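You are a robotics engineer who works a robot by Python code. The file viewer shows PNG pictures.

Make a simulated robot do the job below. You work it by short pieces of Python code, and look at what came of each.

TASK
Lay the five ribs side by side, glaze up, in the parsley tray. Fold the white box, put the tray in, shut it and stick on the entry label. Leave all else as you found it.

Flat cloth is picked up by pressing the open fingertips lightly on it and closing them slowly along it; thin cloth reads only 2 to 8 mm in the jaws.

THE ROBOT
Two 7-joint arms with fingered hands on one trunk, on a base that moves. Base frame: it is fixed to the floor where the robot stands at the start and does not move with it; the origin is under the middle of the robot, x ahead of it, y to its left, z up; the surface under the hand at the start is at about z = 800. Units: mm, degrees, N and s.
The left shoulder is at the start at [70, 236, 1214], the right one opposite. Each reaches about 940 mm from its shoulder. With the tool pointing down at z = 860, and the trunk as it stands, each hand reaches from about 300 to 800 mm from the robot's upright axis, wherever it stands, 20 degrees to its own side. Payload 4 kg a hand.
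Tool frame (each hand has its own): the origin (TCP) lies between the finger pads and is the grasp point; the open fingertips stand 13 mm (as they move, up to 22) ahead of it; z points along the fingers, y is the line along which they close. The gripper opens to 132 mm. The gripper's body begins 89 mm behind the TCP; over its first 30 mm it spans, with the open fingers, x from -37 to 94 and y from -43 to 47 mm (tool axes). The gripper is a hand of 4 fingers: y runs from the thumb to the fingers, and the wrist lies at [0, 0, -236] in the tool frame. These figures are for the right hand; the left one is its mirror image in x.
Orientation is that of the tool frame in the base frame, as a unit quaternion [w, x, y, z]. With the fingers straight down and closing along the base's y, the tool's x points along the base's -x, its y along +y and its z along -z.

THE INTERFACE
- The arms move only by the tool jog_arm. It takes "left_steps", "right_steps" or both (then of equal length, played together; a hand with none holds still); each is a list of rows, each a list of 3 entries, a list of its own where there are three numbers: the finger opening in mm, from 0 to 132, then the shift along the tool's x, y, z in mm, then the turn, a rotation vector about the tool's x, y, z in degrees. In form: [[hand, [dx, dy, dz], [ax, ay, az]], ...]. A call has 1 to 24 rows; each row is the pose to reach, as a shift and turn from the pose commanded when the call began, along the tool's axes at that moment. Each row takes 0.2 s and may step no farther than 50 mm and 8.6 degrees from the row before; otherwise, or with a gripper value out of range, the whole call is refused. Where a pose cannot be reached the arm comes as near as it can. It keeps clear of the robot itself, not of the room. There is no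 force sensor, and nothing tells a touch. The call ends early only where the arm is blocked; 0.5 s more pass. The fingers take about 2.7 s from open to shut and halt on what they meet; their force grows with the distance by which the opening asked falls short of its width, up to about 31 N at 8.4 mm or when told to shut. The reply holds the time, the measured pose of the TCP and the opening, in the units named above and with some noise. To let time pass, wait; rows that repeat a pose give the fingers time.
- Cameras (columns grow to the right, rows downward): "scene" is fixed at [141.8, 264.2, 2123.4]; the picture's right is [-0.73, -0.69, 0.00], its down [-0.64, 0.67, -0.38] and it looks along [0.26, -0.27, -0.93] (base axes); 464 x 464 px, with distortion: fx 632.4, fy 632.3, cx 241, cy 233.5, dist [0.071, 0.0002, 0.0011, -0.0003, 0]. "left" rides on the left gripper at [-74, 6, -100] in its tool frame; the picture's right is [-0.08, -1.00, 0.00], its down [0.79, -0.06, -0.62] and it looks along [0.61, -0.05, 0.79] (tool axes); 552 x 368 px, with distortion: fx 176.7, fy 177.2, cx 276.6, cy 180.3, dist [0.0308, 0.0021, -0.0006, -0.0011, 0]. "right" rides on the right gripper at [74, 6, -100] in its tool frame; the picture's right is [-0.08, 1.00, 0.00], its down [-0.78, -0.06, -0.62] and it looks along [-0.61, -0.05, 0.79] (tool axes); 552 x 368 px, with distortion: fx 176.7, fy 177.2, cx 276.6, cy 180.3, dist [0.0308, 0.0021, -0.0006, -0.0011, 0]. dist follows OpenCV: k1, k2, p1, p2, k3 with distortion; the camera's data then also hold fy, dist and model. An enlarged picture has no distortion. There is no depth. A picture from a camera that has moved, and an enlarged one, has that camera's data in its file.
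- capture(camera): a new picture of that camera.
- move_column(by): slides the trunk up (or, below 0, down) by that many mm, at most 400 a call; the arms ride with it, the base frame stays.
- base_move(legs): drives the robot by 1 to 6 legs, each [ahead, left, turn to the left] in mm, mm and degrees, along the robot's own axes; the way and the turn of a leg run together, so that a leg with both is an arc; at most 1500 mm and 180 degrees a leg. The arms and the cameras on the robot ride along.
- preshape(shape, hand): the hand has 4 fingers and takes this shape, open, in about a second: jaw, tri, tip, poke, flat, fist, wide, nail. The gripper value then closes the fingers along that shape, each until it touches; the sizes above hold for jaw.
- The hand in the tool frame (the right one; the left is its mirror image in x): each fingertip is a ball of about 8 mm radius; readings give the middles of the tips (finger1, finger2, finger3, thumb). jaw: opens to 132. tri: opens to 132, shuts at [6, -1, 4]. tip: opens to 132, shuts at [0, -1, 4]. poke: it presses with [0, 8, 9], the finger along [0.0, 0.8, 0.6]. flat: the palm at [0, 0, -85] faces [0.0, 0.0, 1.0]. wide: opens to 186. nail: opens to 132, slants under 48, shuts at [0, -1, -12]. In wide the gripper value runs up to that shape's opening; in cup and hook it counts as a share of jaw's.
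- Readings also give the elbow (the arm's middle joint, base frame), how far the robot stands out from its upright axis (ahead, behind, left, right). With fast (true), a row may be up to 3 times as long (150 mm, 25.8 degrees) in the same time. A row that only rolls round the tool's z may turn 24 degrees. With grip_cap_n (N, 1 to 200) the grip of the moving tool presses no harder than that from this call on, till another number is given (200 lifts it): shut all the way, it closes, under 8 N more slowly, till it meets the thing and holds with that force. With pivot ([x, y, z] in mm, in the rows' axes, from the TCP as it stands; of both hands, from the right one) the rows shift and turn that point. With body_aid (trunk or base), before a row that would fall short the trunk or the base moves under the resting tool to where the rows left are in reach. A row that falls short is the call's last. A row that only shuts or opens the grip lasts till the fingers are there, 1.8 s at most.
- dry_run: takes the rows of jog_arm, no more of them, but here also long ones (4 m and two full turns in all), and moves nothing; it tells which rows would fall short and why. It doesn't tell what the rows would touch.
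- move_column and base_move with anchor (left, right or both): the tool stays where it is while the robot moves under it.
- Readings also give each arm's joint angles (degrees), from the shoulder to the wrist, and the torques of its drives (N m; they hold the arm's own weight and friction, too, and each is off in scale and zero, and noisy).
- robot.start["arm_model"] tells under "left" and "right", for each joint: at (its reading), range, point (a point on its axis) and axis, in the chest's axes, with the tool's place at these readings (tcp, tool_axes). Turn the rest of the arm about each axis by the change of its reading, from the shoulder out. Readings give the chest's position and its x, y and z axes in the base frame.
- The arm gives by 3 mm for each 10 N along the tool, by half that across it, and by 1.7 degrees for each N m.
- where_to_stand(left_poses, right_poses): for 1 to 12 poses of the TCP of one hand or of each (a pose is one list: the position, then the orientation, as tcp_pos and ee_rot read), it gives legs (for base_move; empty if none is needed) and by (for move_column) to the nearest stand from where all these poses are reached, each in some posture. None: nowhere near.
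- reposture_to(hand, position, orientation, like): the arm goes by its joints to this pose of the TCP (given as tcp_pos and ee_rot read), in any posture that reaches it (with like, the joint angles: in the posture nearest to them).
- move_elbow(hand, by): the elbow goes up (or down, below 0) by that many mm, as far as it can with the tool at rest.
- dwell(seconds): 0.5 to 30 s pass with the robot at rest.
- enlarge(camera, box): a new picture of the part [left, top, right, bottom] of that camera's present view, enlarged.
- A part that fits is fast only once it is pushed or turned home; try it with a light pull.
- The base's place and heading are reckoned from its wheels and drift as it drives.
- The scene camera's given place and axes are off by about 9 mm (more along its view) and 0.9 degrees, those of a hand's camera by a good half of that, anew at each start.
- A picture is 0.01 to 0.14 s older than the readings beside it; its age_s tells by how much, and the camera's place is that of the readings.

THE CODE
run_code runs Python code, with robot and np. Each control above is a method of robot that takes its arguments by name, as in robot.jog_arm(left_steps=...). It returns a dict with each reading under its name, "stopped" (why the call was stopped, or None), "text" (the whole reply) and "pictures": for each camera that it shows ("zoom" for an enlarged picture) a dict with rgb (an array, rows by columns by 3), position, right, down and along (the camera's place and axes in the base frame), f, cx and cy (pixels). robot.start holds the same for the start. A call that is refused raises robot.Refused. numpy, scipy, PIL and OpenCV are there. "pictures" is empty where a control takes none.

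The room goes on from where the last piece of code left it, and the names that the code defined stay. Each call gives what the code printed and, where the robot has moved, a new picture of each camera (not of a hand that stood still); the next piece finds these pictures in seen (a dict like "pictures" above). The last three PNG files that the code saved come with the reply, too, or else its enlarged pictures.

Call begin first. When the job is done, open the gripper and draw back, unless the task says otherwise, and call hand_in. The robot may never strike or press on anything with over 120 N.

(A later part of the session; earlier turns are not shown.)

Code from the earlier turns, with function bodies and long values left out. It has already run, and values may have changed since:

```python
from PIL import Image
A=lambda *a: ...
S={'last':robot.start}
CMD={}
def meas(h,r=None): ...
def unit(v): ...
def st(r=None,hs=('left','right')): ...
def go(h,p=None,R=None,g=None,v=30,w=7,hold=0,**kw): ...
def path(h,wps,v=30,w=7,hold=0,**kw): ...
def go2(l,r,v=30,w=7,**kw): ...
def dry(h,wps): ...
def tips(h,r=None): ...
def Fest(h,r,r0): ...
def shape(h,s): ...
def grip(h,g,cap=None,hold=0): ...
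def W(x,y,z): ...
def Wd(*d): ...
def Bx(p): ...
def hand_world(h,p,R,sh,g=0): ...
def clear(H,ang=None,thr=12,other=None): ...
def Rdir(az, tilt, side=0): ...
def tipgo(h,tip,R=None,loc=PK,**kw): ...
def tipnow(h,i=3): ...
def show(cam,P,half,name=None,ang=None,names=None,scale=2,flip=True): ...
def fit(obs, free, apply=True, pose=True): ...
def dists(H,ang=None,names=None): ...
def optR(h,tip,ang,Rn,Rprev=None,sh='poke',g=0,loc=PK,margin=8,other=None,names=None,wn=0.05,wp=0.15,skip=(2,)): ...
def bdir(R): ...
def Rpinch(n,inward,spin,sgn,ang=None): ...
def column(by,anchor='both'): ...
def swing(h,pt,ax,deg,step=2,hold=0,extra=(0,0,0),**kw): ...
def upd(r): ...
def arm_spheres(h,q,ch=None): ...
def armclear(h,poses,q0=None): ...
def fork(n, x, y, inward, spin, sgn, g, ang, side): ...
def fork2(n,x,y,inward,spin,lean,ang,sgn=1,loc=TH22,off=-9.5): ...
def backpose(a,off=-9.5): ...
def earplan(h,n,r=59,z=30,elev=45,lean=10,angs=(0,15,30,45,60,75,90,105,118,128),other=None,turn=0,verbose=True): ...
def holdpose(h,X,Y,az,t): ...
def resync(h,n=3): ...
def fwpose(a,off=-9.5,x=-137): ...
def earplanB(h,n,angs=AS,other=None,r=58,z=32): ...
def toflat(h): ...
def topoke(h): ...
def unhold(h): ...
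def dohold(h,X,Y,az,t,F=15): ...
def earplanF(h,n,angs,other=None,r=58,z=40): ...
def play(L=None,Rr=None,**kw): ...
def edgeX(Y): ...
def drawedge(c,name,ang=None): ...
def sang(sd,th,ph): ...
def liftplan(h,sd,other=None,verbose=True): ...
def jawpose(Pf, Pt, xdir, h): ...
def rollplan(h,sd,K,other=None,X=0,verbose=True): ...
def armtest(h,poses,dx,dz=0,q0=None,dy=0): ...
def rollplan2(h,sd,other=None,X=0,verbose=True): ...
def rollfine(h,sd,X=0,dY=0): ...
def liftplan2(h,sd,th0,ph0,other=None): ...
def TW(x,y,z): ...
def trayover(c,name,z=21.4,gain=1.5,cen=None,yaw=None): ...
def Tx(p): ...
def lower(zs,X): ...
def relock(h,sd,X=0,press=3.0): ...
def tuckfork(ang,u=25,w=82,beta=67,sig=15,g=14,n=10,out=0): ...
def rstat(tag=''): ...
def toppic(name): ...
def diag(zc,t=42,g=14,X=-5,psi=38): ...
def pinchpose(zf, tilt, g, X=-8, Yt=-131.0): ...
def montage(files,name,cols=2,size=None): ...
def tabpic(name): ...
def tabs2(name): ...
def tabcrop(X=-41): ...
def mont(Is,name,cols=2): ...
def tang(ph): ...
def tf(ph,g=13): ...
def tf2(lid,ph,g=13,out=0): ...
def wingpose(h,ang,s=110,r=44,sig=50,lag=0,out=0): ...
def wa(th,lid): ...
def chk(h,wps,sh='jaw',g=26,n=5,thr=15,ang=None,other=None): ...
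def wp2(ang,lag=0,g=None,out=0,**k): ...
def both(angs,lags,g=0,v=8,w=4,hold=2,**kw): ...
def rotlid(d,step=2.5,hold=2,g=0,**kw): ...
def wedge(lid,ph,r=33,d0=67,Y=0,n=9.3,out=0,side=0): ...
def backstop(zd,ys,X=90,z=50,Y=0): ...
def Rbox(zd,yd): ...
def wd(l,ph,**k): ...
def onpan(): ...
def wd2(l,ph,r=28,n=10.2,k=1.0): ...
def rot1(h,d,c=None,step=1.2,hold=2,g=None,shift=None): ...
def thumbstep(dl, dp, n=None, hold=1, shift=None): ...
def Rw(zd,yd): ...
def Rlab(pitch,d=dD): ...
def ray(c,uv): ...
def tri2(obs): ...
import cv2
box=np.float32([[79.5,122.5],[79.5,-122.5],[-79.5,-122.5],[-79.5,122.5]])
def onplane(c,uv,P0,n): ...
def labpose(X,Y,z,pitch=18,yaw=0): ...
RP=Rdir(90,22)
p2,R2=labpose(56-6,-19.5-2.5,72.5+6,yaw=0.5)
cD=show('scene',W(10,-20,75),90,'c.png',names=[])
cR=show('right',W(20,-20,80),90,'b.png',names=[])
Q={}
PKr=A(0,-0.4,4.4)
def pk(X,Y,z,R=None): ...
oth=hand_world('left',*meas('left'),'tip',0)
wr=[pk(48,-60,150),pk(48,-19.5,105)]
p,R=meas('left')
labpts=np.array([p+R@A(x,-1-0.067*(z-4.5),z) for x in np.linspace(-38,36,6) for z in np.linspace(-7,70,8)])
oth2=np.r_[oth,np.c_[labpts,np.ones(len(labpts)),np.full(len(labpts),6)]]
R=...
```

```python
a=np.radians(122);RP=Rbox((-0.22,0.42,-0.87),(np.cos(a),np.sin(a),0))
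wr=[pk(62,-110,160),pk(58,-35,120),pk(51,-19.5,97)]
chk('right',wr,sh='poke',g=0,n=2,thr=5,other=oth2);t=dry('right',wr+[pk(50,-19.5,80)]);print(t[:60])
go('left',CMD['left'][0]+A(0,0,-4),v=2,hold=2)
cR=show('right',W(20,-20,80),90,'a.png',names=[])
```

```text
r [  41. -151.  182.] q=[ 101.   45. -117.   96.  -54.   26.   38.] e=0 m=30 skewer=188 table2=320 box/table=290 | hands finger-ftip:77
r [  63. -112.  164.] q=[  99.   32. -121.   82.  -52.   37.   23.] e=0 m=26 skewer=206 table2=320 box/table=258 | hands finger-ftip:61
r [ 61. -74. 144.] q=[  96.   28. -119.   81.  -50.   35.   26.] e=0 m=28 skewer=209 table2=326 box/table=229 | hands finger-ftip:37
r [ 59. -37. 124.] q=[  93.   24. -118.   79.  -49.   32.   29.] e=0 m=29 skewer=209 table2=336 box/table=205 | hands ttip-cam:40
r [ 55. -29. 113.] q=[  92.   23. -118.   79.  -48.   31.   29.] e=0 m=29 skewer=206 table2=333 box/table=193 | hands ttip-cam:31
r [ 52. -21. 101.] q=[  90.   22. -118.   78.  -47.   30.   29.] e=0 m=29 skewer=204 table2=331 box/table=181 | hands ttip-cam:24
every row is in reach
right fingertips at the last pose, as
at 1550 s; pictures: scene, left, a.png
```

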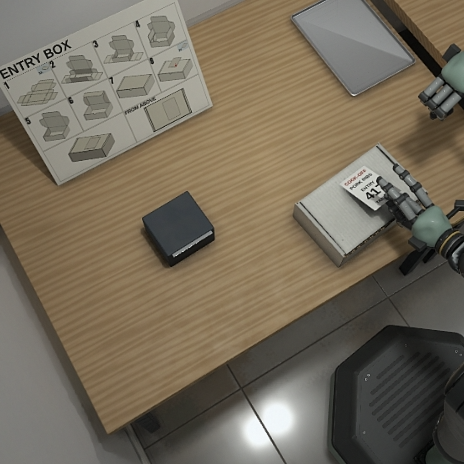

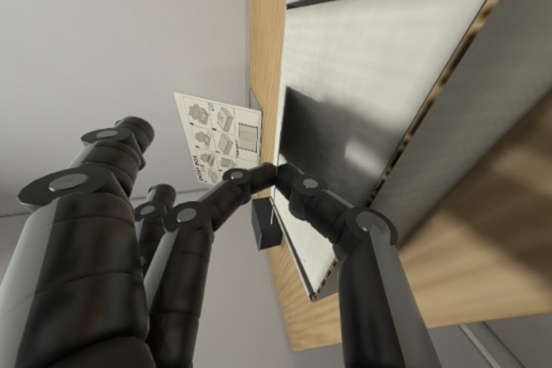

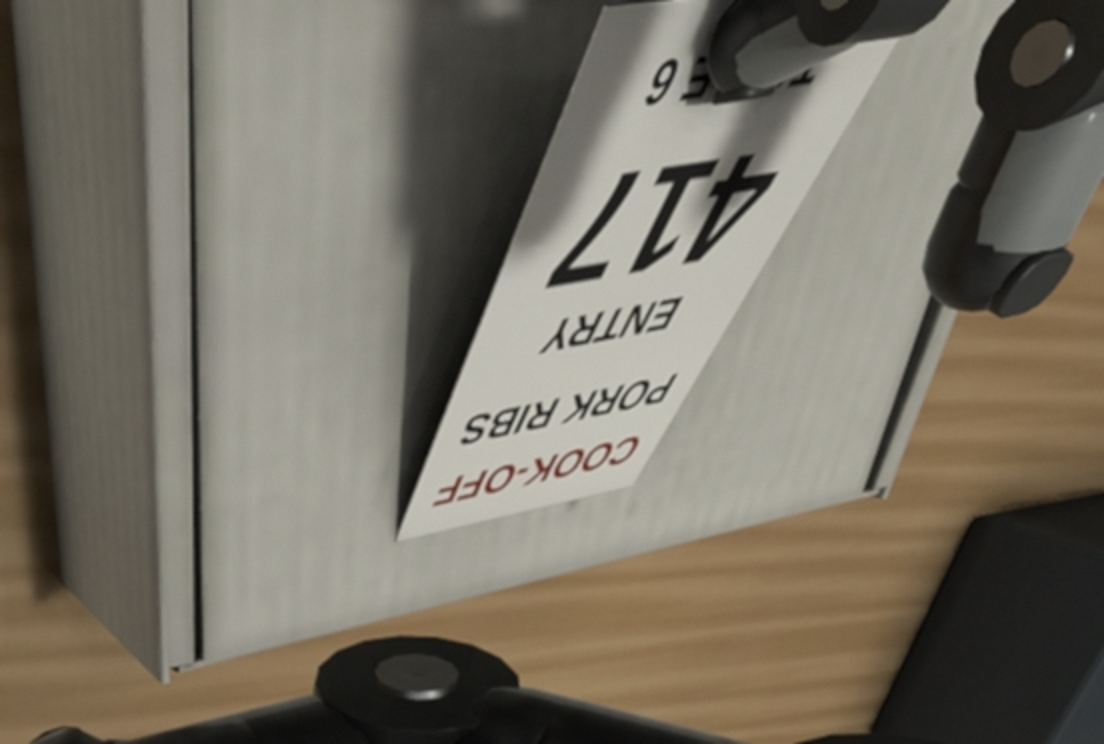

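```python
path('right',wr,v=15,w=6,hold=2);E=meas('right')[0]-CMD['right'][0];print(E,Bx(tips('right'))[3])
go('right',pk(51,-19.5,90)[0]-E,v=3,hold=2);r0=S['last']
for i in range(8):
    go('right',CMD['right'][0]+A(0,0,-1.5),hold=1);F=Fest('right',S['last'],r0);T=Bx(tips('right'))[3];print(i,T.round(1),F.round(1),(meas('right')[0]-CMD['right'][0]).round(1))
    if F[2]>3.5 or T[2]<81: break
cR=show('right',W(40,-20,80),70,'a.png',names=[]);cL=show('left',W(40,-20,85),50,'b.png',names=[])
```

```text
[ 0.35 -0.02  0.65] [ 51.28 -19.55  97.63]
0 [ 51.4 -20.5  88.6] [-1.6 -2.4  1.6] [ 0.7 -1.   0.8]
1 [ 50.2 -19.1  89.3] [ 0.4 -2.9  2.9] [-0.1 -0.6  1.5]
2 [ 50.6 -18.5  89. ] [-0.4 -3.1  4.1] [ 0.4 -0.   2.7]
at 1557 s; pictures: scene, right, a.png, b.png
```

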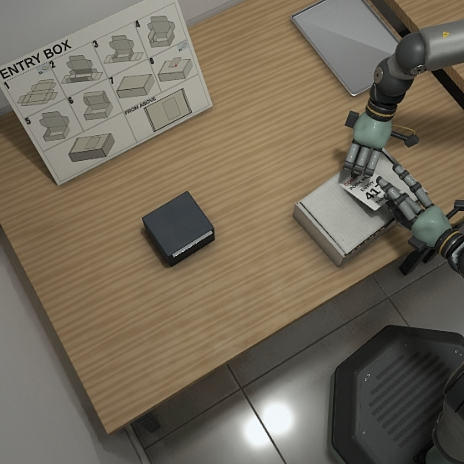

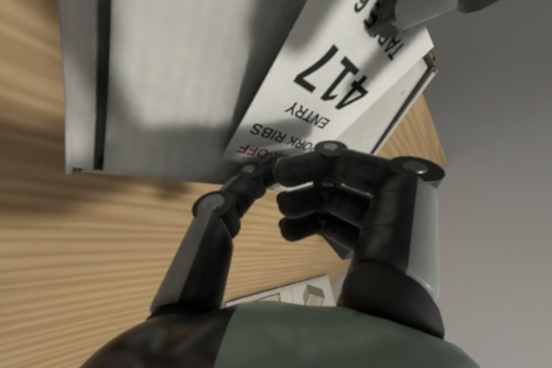

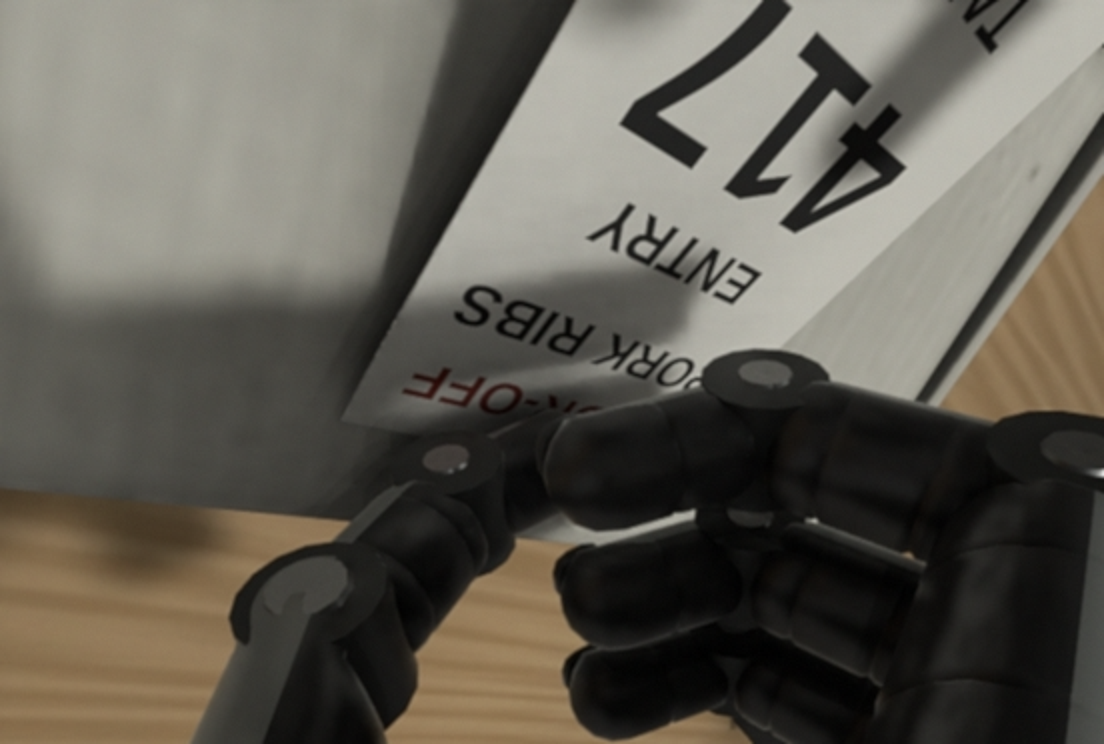

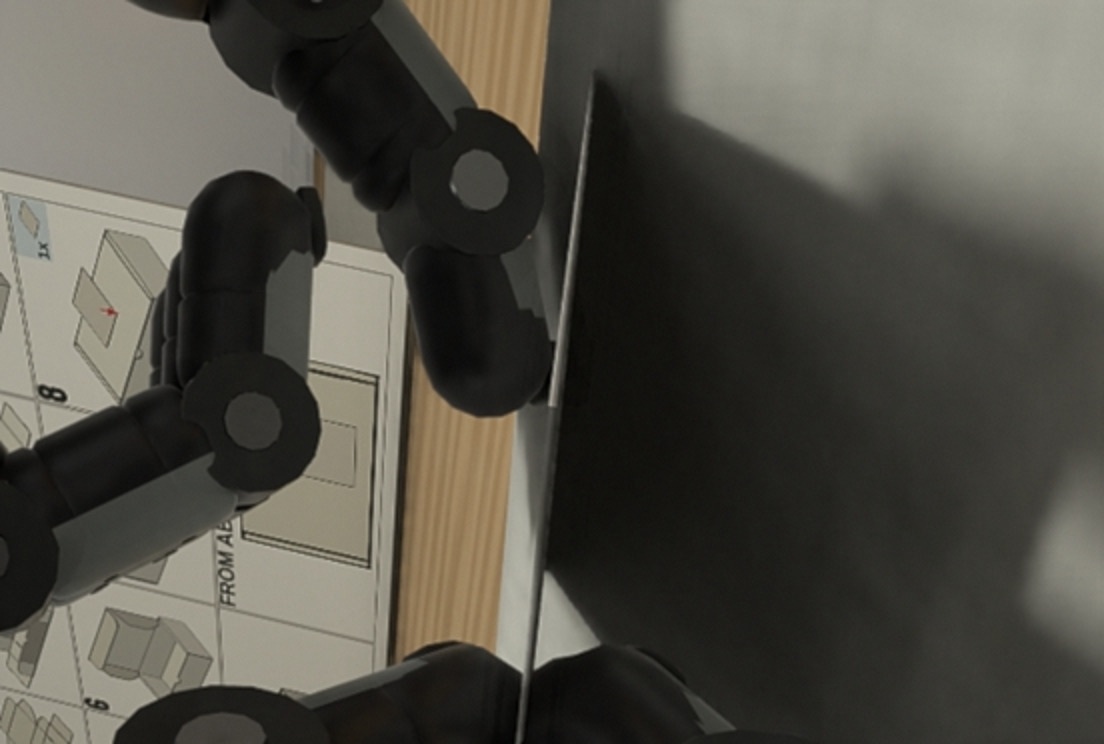

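```python
go('left',CMD['left'][0]+A(0,0,1.5),g=10,hold=2,grip_cap_n=200)
go('right',CMD['right'][0]+A(0,0,-0.7),hold=1)
c=show('right',W(10,-20,85),90,'a.png',names=[])
go('left',CMD['left'][0]+Wd(-10,0,0),v=2.5,hold=1)
c=show('right',W(10,-20,85),90,'b.png',names=[])
go2((CMD['left'][0]+Wd(-22,0,2),None,10),(CMD['right'][0]+A(0,0,-2.5),None,0),v=2.5);go('right',hold=2)
print(Bx(tips('right'))[3].round(1),Fest('right',S['last'],r0).round(1))
c=show('scene',W(0,-20,75),110,'c.png',names=[])
```

```text
[ 51.  -19.8  83.5] [-0.2 -1.2  2.5]
at 1563 s; pictures: scene, right, left, a.png, b.png, c.png
```

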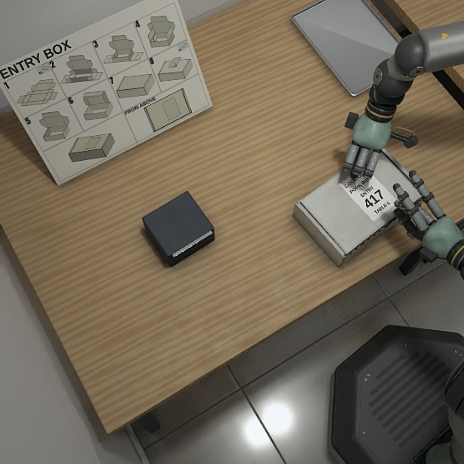

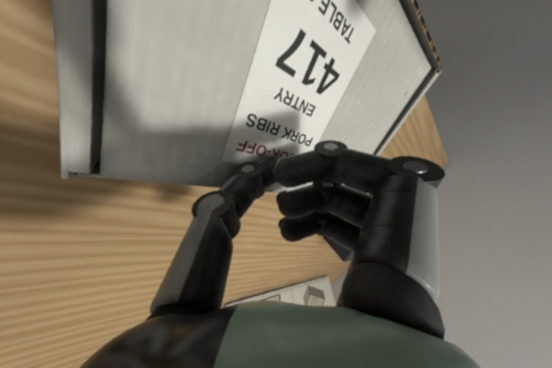

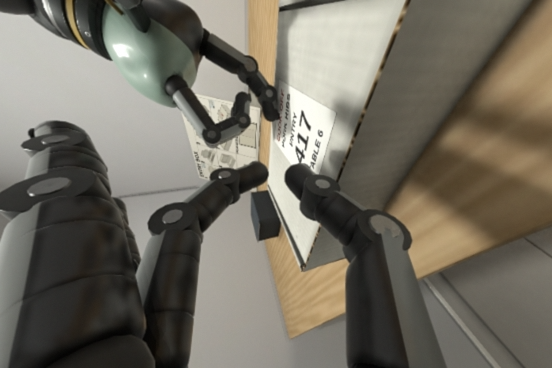

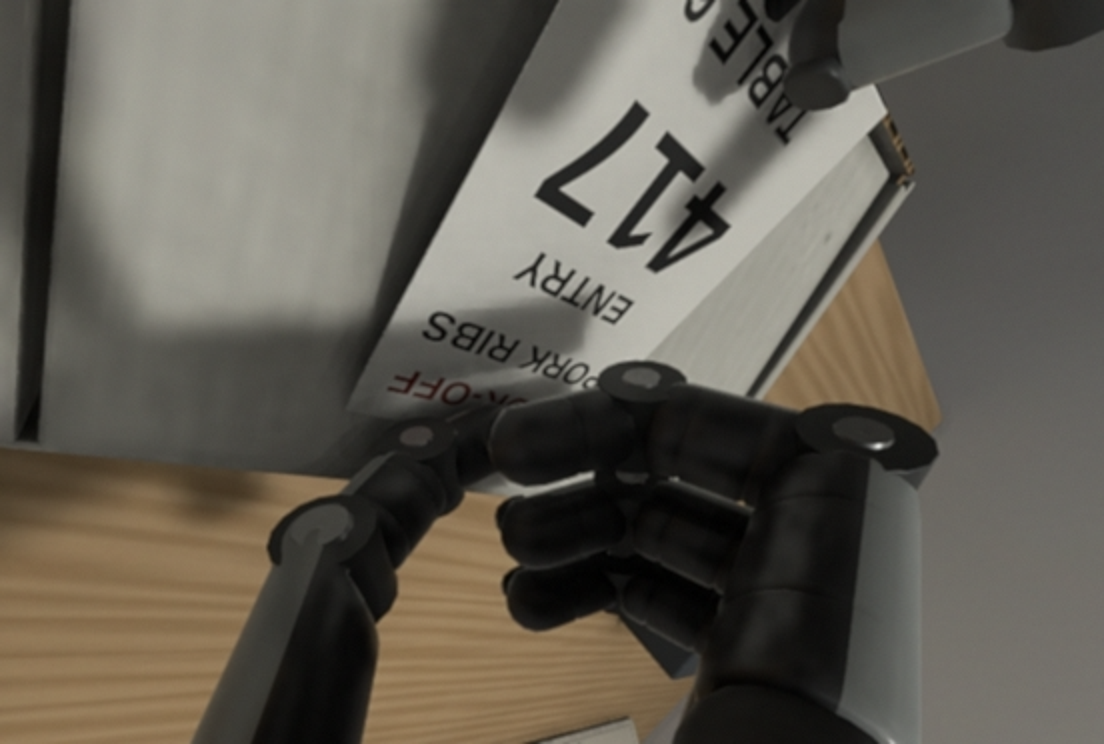

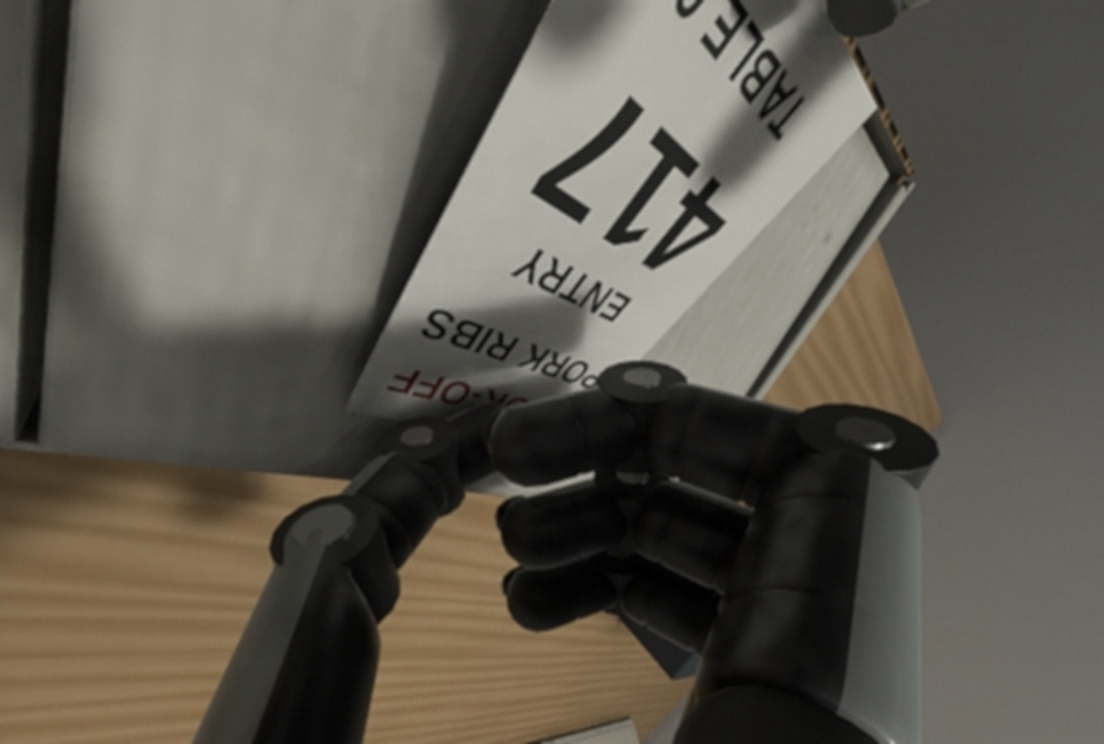

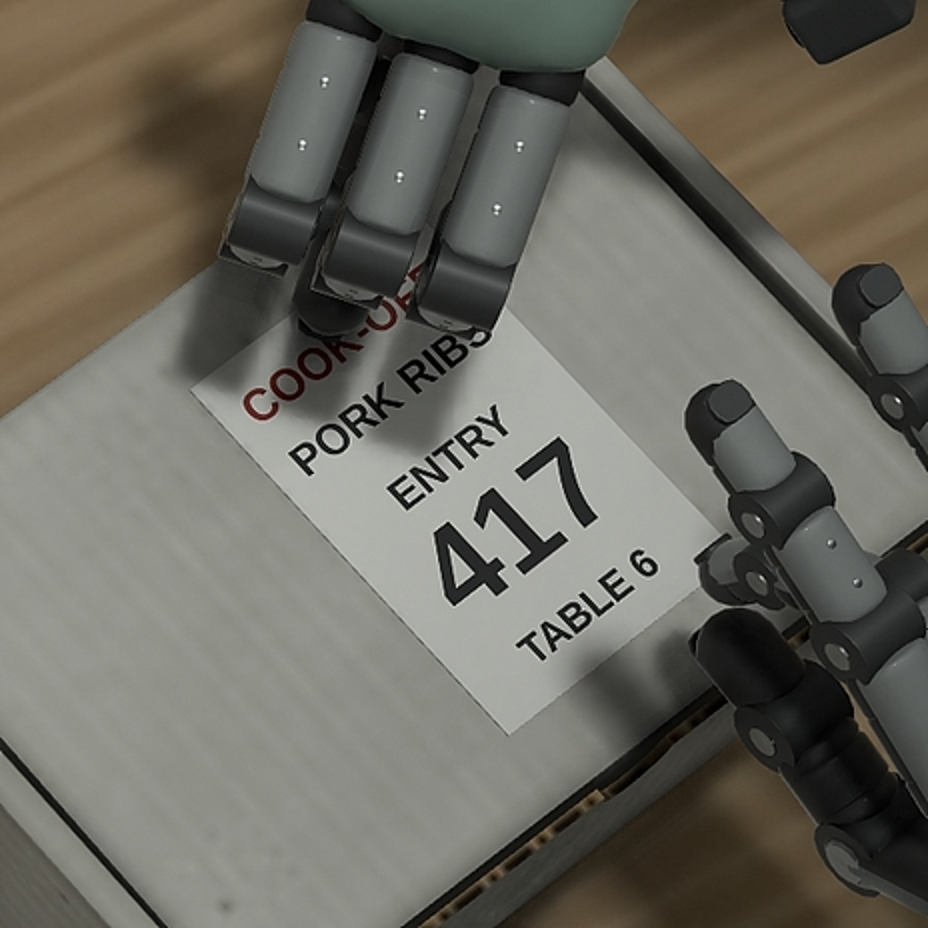

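```python
go('left',CMD['left'][0]+Wd(0,0,25),v=10)
t=dry('left',[(W(-20,230,150),Rlab(18,Wd(1,-0.2,0)))]);print(t[:60])
go('left',W(-20,230,150),Rlab(18,unit(Wd(1,-0.2,0))),v=20,hold=1)
go('right',CMD['right'][0]+A(0,0,8),v=2);go('right',CMD['right'][0]+Wd(0,-110,70),v=20,hold=1)
cD=show('scene',W(0,0,75),170,'c.png',names=[])
```

```text
every row is in reach
left fingertips at the last pose, as n
at 1572 s; pictures: scene, right, left, c.png
```

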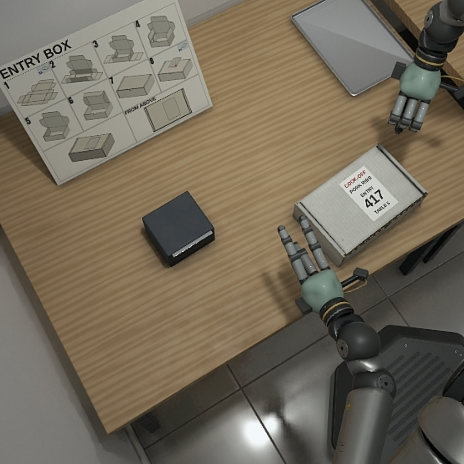

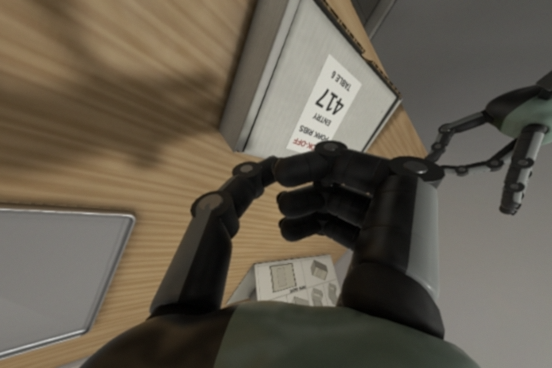

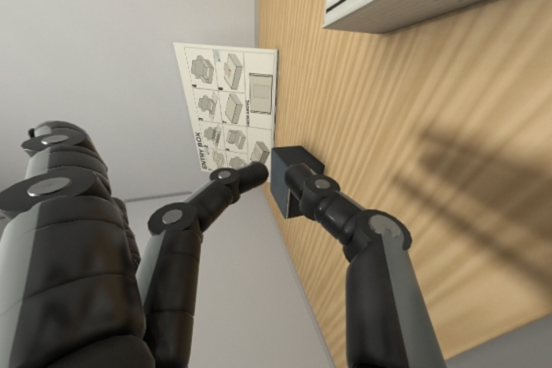

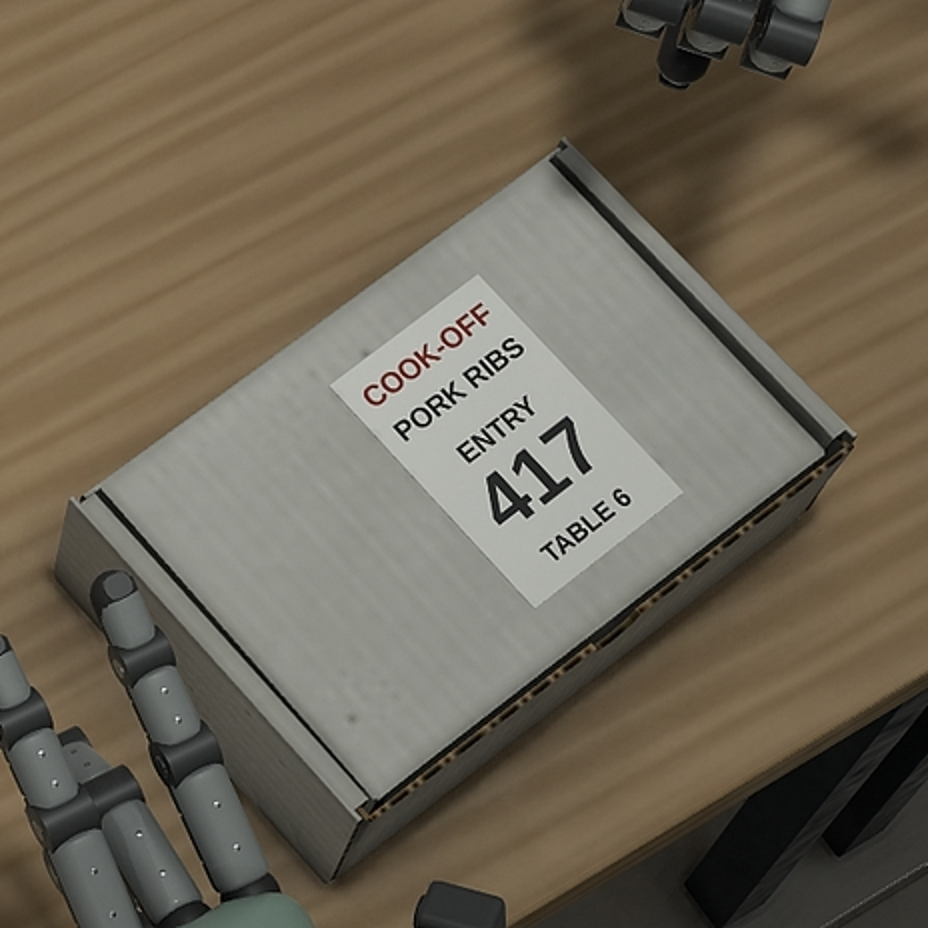

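```python
Hm=cv2.getPerspectiveTransform(np.float32([(70,497),(564,138),(856,438),(357,822)]),box);L=cv2.perspectiveTransform(np.float32([[(330,385),(478,274),(684,492),(535,608)]]),Hm)[0];print(L.round(1).tolist(),L.mean(0).round(1))
RP=Rdir(100,6)
t=dry('right',[pk(0,-19.5,110),pk(0,-19.5,76),pk(44,6,76),pk(44,-45,76),pk(-44,-45,76),pk(-44,6,76)]);print(t[:200])
print(armclear('right',[pk(0,-19.5,110),pk(-44,-45,80)]),clear(hand_world('right',*pk(0,-19.5,84),'poke',0),thr=15,other=hand_world('left',*meas('left'),'tip',10)))
def presspt(X,Y,F0=14,hold=5):
    global r0
    go('right',*pk(X,Y,94),v=12,hold=1);r0=go('right',*pk(X,Y,89),v=4,hold=1)
    for i in range(9):
        go('right',CMD['right'][0]+A(0,0,-3 if i<3 else -2),hold=1);F=Fest('right',S['last'],r0);T=Bx(tips('right'))[3]
        if F[2]>F0 or T[2]<76: break
    go('right',hold=hold);print(X,Y,'F',Fest('right',S['last'],r0).round(1),Bx(tips('right'))[3].round(1),(meas('right')[0]-CMD['right'][0]).round(1))
    go('right',*pk(X,Y,94),v=4)
if t.startswith('every'):
    go('right',*pk(0,-19.5,120),v=20)
    presspt(0,-19.5)
    cR=show('right',W(0,-20,75),110,'b.png',names=[])
```

```text
[[55.5, 17.0], [56.29999923706055, -57.5], [-56.70000076293945, -57.20000076293945], [-57.29999923706055, 17.200000762939453]] [ -0.6 -20.1]
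every row is in reach
right fingertips at the last pose, as now bent (base frame): [[279.0, -340.0, 916.0], [302.0, -340.0, 916.0], [325.0, -339.0, 916.0], [303.0, -347.0, 878.0]]
['q=[  96.   19. -116.   99.  -60.    4.   70.] e=0 m=24 skewer=243 table2=407 box/table=223', 'q=[  93.   23. -118.  108.  -57.   -3.   72.] e=0 m=27 skewer=215 table2=365 box/table=194'] lid/ttip:5 hands finger-cam:157
0 -19.5 F [-3.6 -3.5 18.3] [  1.3 -19.1  85.2] [ 1.1 -0.7  9.4]
at 1582 s; pictures: scene, right, b.png
```

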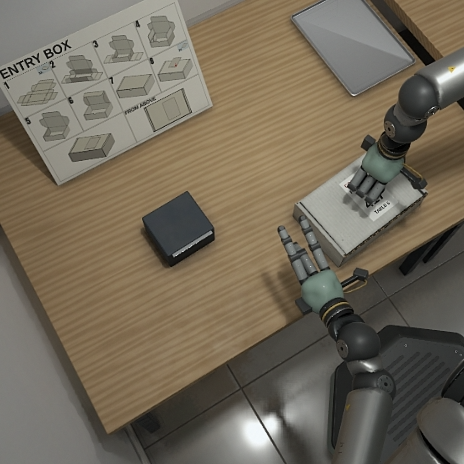

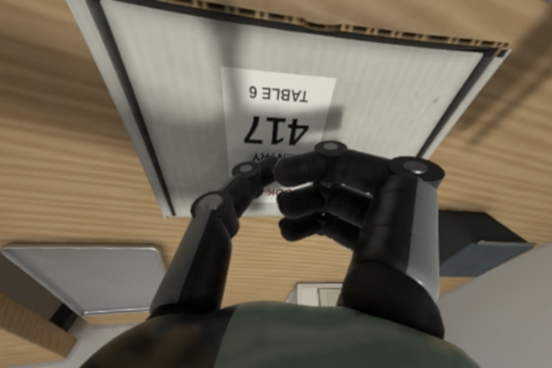

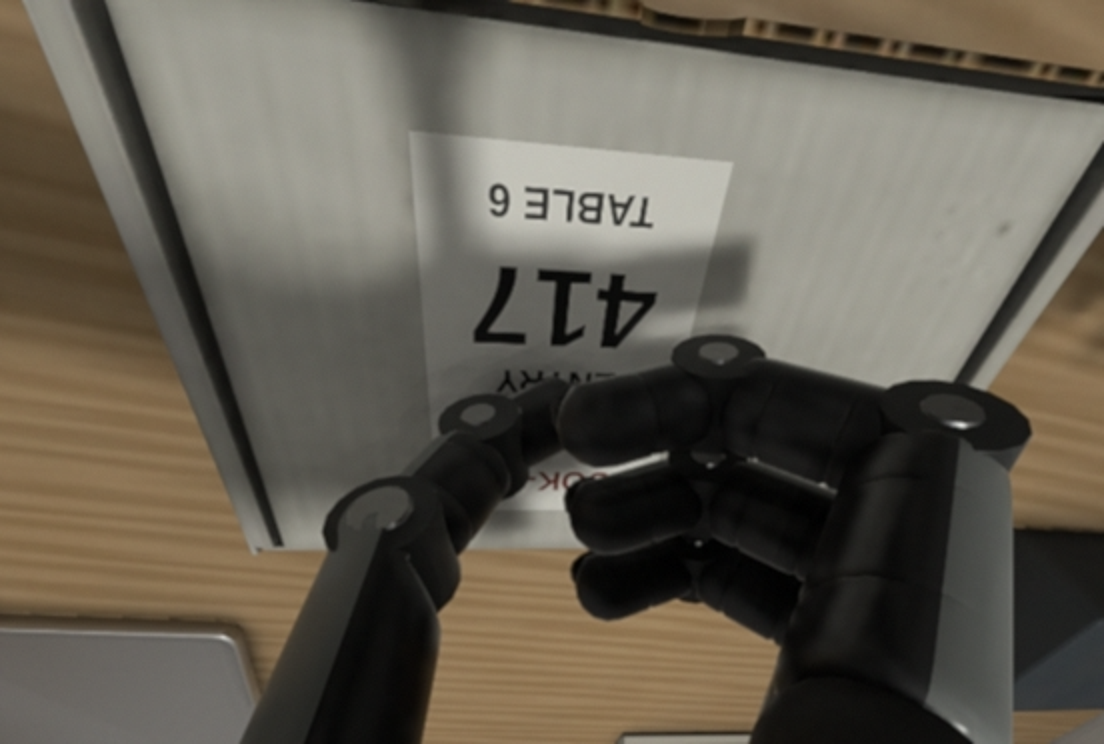

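```python
for X,Y in [(42,-19.5),(44,6),(44,-46),(0,-46),(-44,-46),(-42,-19.5),(-44,6),(0,6)]:
    presspt(X,Y,F0=9,hold=3)
go('right',*pk(0,-19.5,100),v=10,hold=1)
cR=show('right',W(0,-20,75),110,'b.png',names=[])
```

```text
42 -19.5 F [-0.6 -1.4 10. ] [ 43.  -18.4  84.9] [ 0.6 -0.5  5.3]
44 6 F [-2.4 -3.4 18.2] [46.1  7.6 84.5] [1.8 0.9 9.2]
44 -46 F [-1.3 -2.  11.4] [ 43.4 -44.4  85.6] [0.2 0.2 5.8]
0 -46 F [-1.2 -0.2 11.6] [ -0.2 -44.1  84.7] [0.5 0.8 7.5]
-44 -46 F [-3.5 -1.3  9.2] [-42.7 -42.6  83.8] [1.5 1.2 6.4]
-42 -19.5 F [-0.3 -1.5  8.9] [-41.7 -18.6  83. ] [-0.   0.2  5. ]
-44 6 F [-2.9 -3.3 16.3] [-42.3   7.1  82.9] [1.6 0.  7.3]
0 6 F [-1.7 -0.4 11.2] [ 0.4  8.7 85. ] [0.8 1.3 7.3]
at 1644 s; pictures: scene, right, b.png
```

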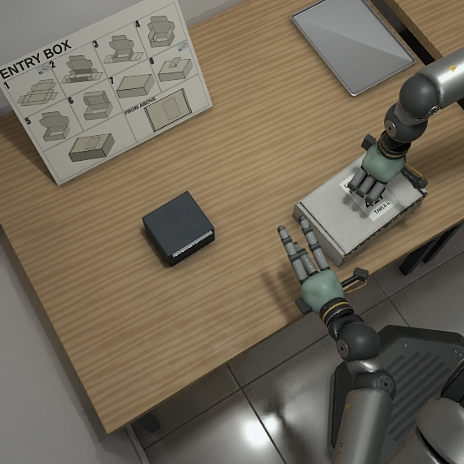

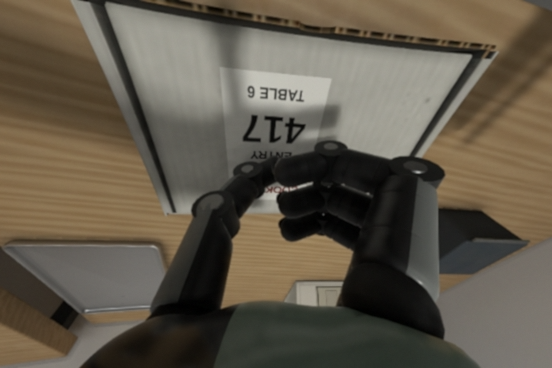

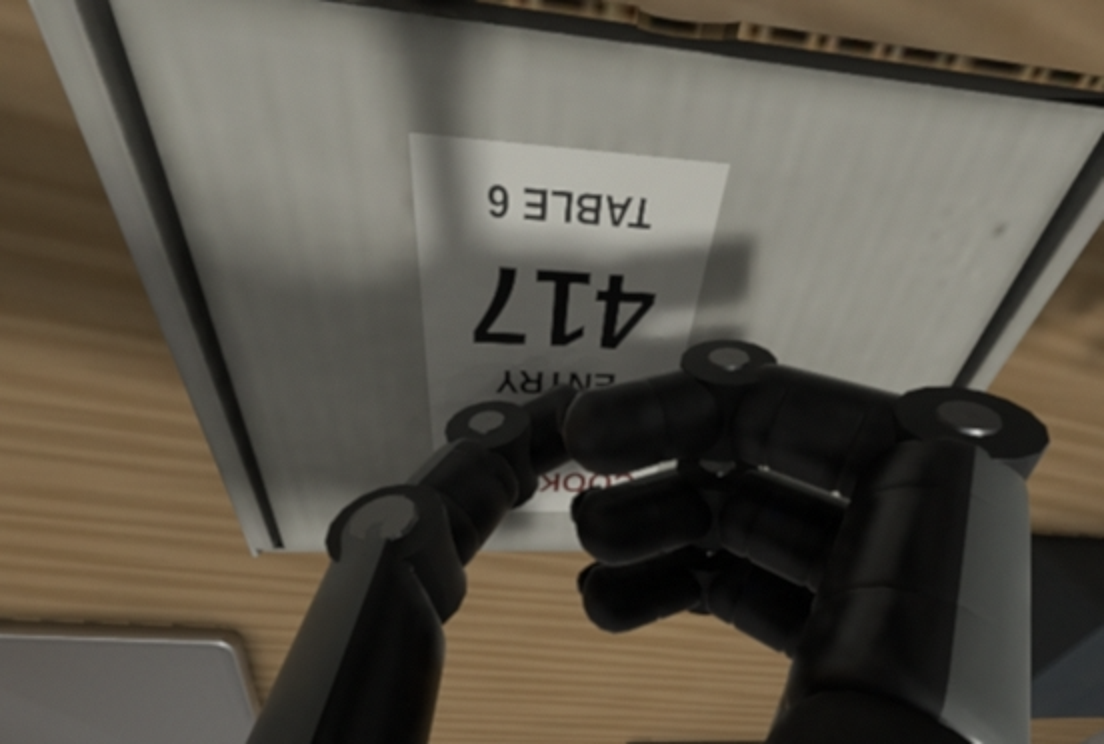

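```python
RT=Rdir(90,-22);P=pk(0,-19.5,96,RT);print(dry('right',[P,pk(0,-19.5,78,RT)])[:80],clear(hand_world('right',*pk(0,-19.5,82,RT),'poke',0),thr=15,other=hand_world('left',*meas('left'),'tip',10)))
RT=Rdir(180,-22);P=pk(0,-19.5,96,RT);t=dry('right',[P,pk(0,-19.5,78,RT)]);print(t[:80],clear(hand_world('right',*pk(0,-19.5,82,RT),'poke',0),thr=15,other=hand_world('left',*meas('left'),'tip',10)),armclear('right',[P]))
if t.startswith('every'):
    go('right',*P,v=10,hold=1);r0=go('right',*pk(0,-19.5,88,RT),v=3,hold=1)
    for i in range(8):
        go('right',CMD['right'][0]+A(0,0,-1.5),hold=1);F=Fest('right',S['last'],r0);T=Bx(tips('right'))[3];print(F.round(1),T.round(1))
        if F[2]>4 or T[2]<78: break
    go('right',CMD['right'][0]+Wd(7,0,0),v=1.5,hold=2);print('drag',Fest('right',S['last'],r0).round(1),Bx(tips('right'))[3].round(1))
    go('right',CMD['right'][0]+A(0,0,12),v=3)
    go('right',*pk(20,-150,170,Rdir(130,10)),v=20,hold=1)
    cD=show('scene',W(0,0,75),170,'c.png',names=[])
```

```text
every row is in reach
right fingertips at the last pose, as now bent (base frame lid/ttip:1 hands wrist-ftip:81
every row is in reach
right fingertips at the last pose, as now bent (base frame lid/ttip:1 hands palm-cam:149 ['q=[ 105.    6. -131.  114.  -53.  -22.   12.] e=0 m=16 skewer=318 table2=400 box/table=191']
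[-1.2 -0.2  2.4] [ -0.1 -18.7  87.1]
[-0.9 -1.3  1.4] [ -1.3 -17.9  86.1]
[-1.1 -0.6  3. ] [ -0.7 -18.   84.9]
[-0.3  0.7  3.5] [ -0.9 -18.   84.7]
[0.2 1.2 4.7] [ -1.3 -19.3  83.7]
drag [-4.   0.6  6.6] [  3.9 -18.   84.3]
at 1656 s; pictures: scene, right, c.png
```

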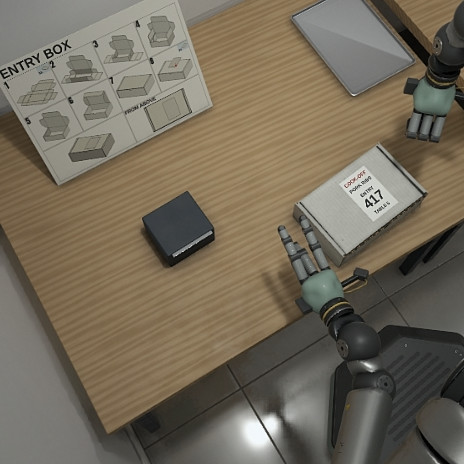

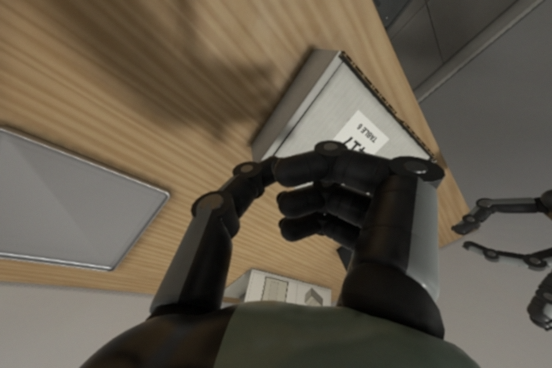

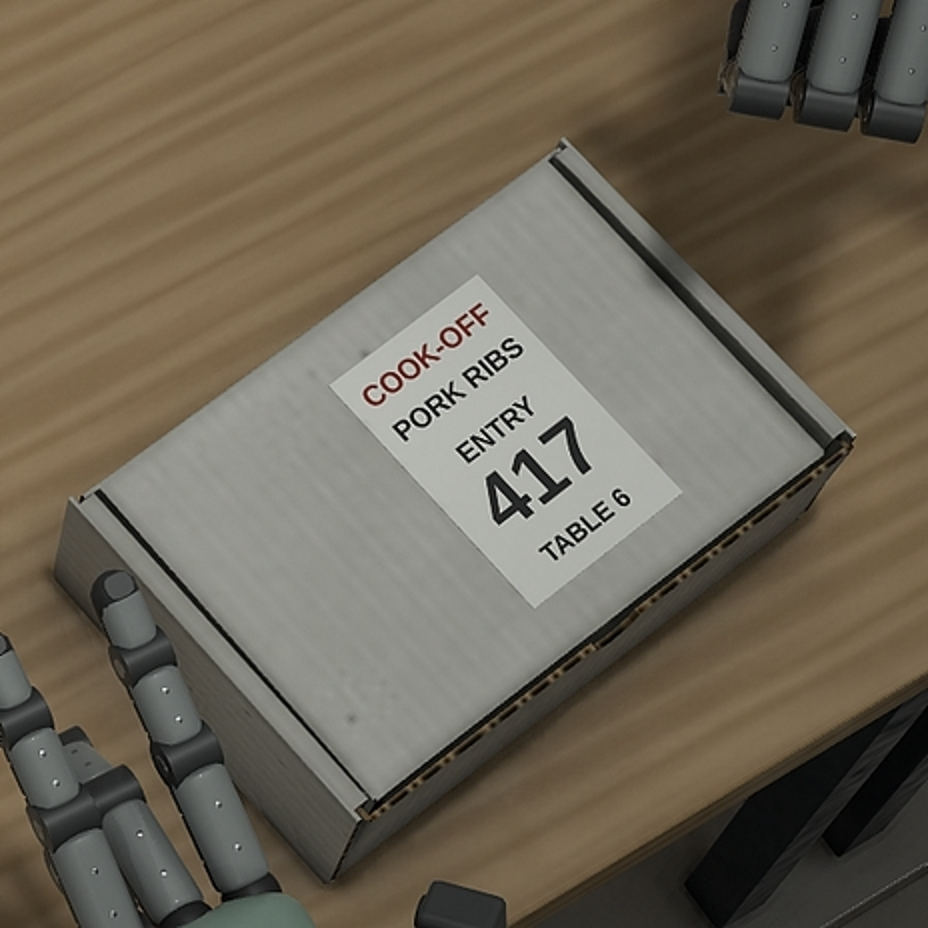

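```python
shape('right','jaw');grip('right',90,cap=200,hold=2)
RT=Rdir(90,0);pt=W(-5,-20+54,72.3+13);t=dry('right',[(pt+A(0,0,50),RT),(pt-A(0,0,8),RT)]);print(t[:80],clear(hand_world('right',pt,RT,'jaw',90),thr=10,other=hand_world('left',*meas('left'),'tip',10)))
if t.startswith('every'):
    go('right',pt+A(0,0,50),RT,v=20);r0=go('right',pt+A(0,0,6),RT,v=6,hold=2)
    for i in range(9):
        go('right',CMD['right'][0]+A(0,0,-1.5),hold=1);F=Fest('right',S['last'],r0);T=Bx(tips('right'))
        if F[2]>8 or T[3,2]<77: break
    print(F.round(1),T.round(1).tolist())
    grip('right',78,hold=3);T=Bx(tips('right'));print(Fest('right',S['last'],r0).round(1),T.round(1).tolist())
    cR=show('right',W(0,0,75),100,'b.png',names=[])
    go('right',CMD['right'][0]+A(0,0,14),v=3)
    go('right',W(10,-170,200),Rdir(100,12),g=90,v=20,hold=1)
    cD=show('scene',W(0,0,75),170,'c.png',names=[])
```

```text
every row is in reach
right fingertips at the last pose, as now bent (base frame lid/ftip:1 lid/ttip:2 hands cam-cam:111
[-0.6 -0.7 12.1] [[-26.7, 88.8, 82.2], [-3.4, 89.2, 82.9], [18.9, 88.6, 83.2], [-5.0, -18.9, 83.3]]
[-1.5 -2.  11.4] [[-26.8, 83.0, 82.1], [-4.1, 82.9, 84.3], [19.6, 81.5, 82.1], [-3.2, -12.6, 83.3]]
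at 1674 s; pictures: scene, right, b.png, c.png
```

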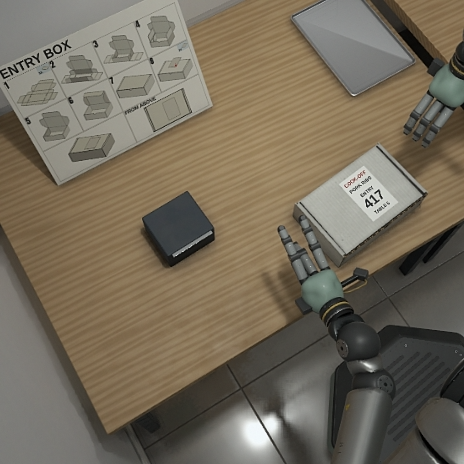

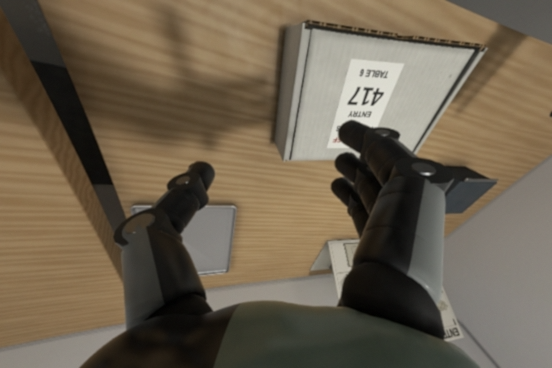

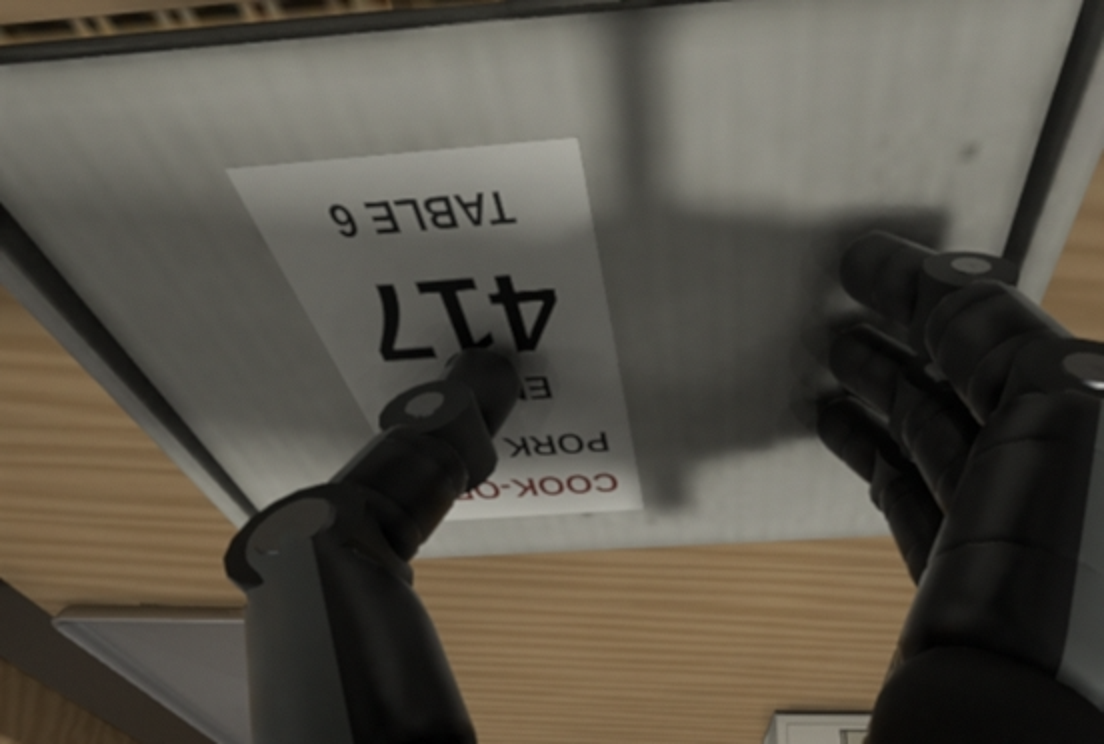

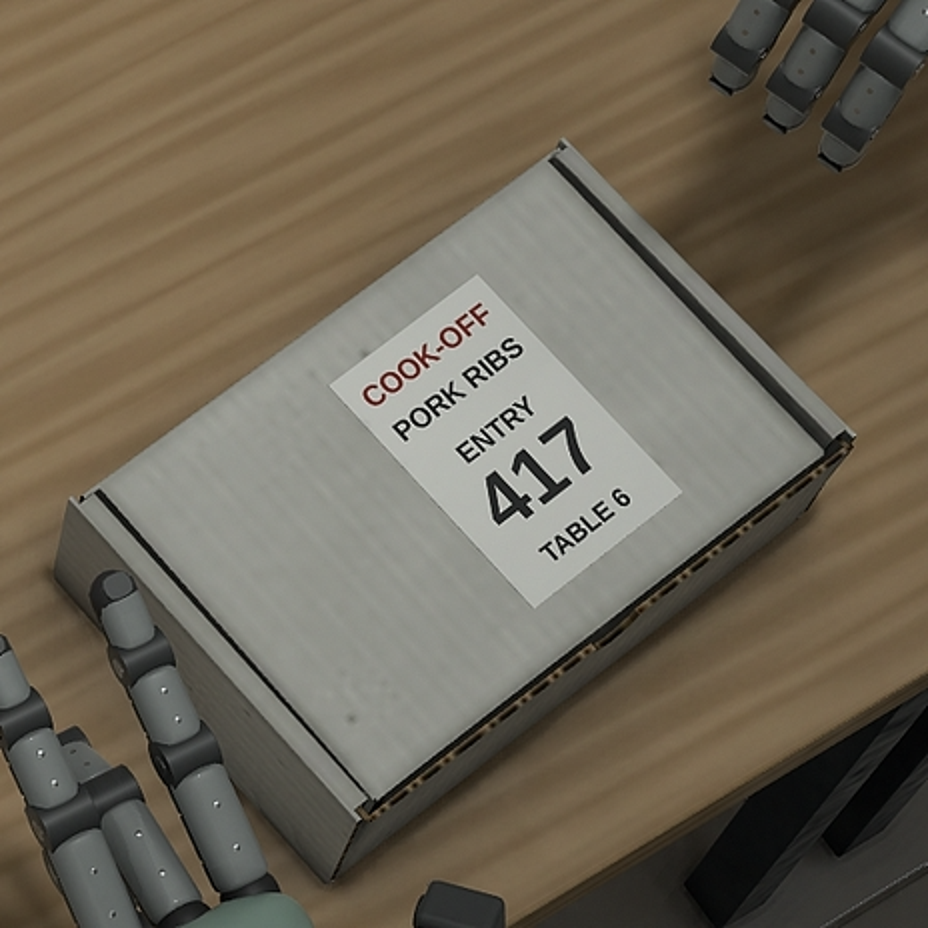

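```python
Rv=Rlab(8,unit(Wd(1,-0.3,0)));Is=[]
for Yc,Yt in ((118,150),(-118,-80)):
    pv=W(-85,Yt,150);t=dry('left',[(pv,Rv)]);cl_=clear(hand_world('left',pv,Rv,'tip',10),thr=20,other=hand_world('right',*meas('right'),'jaw',90));print(t[:70],cl_,Bx(pv+Rv@A(-74,6,-100)).round(0))
```

```text
every row is in reach
left fingertips at the last pose, as now bent (b hands ftip-finger:238 [-200.  107.  170.]
every row is in reach
left fingertips at the last pose, as now bent (b hands ftip-finger:53 [-200. -123.  170.]
at 1674 s; pictures: scene
```

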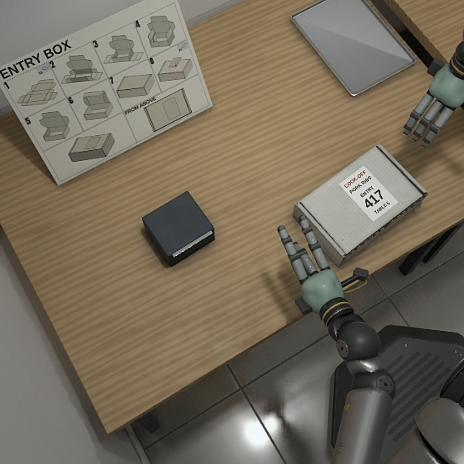

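```python
go('right',W(40,-220,260),Rdir(100,8),g=90,v=20)
Is=[]
for Yc,Yt in ((116,150),(-116,-80)):
    go('left',W(-85,Yt,142),Rv,v=20,hold=3)
    c=show('left',W(-76,Yc,66),22,names=[]);Is.append(Image.fromarray(np.clip((c['rgb']/255.)**0.7*290,0,255).astype(np.uint8)).rotate(-90,expand=True).resize((558,828)))
mont(Is,'a.png')
go('left',W(-40,260,170),Rlab(18,unit(Wd(1,-0.2,0))),v=20,hold=1);st()
```

```text
l: p=[342.3 -96.4 974.4] err=[-0.12 -0.48  3.8 ] aerr=0.4 z=[ 0.9  -0.32 -0.3 ] y=[ 0.29 -0.11  0.95] open=10.8 q=[-22.  64. -44. 138.  46. -23.  27.] elb=[ -30.  267. 1145.]
r: p=[ 354.6 -582.7 1061.7] err=[ 1.17 -0.29  1.1 ] aerr=0.4 z=[-0.    0.14 -0.99] y=[-0.04  0.99  0.14] open=85.8 q=[ 116.   46. -116.  103.  -73.   21.   46.] elb=[ 103. -772. 1415.]
t 1684.9 base [-132.9, -263.9, -8.1] chest z 1314.1 stopped None
at 1685 s; pictures: scene, right, left, a.png
```

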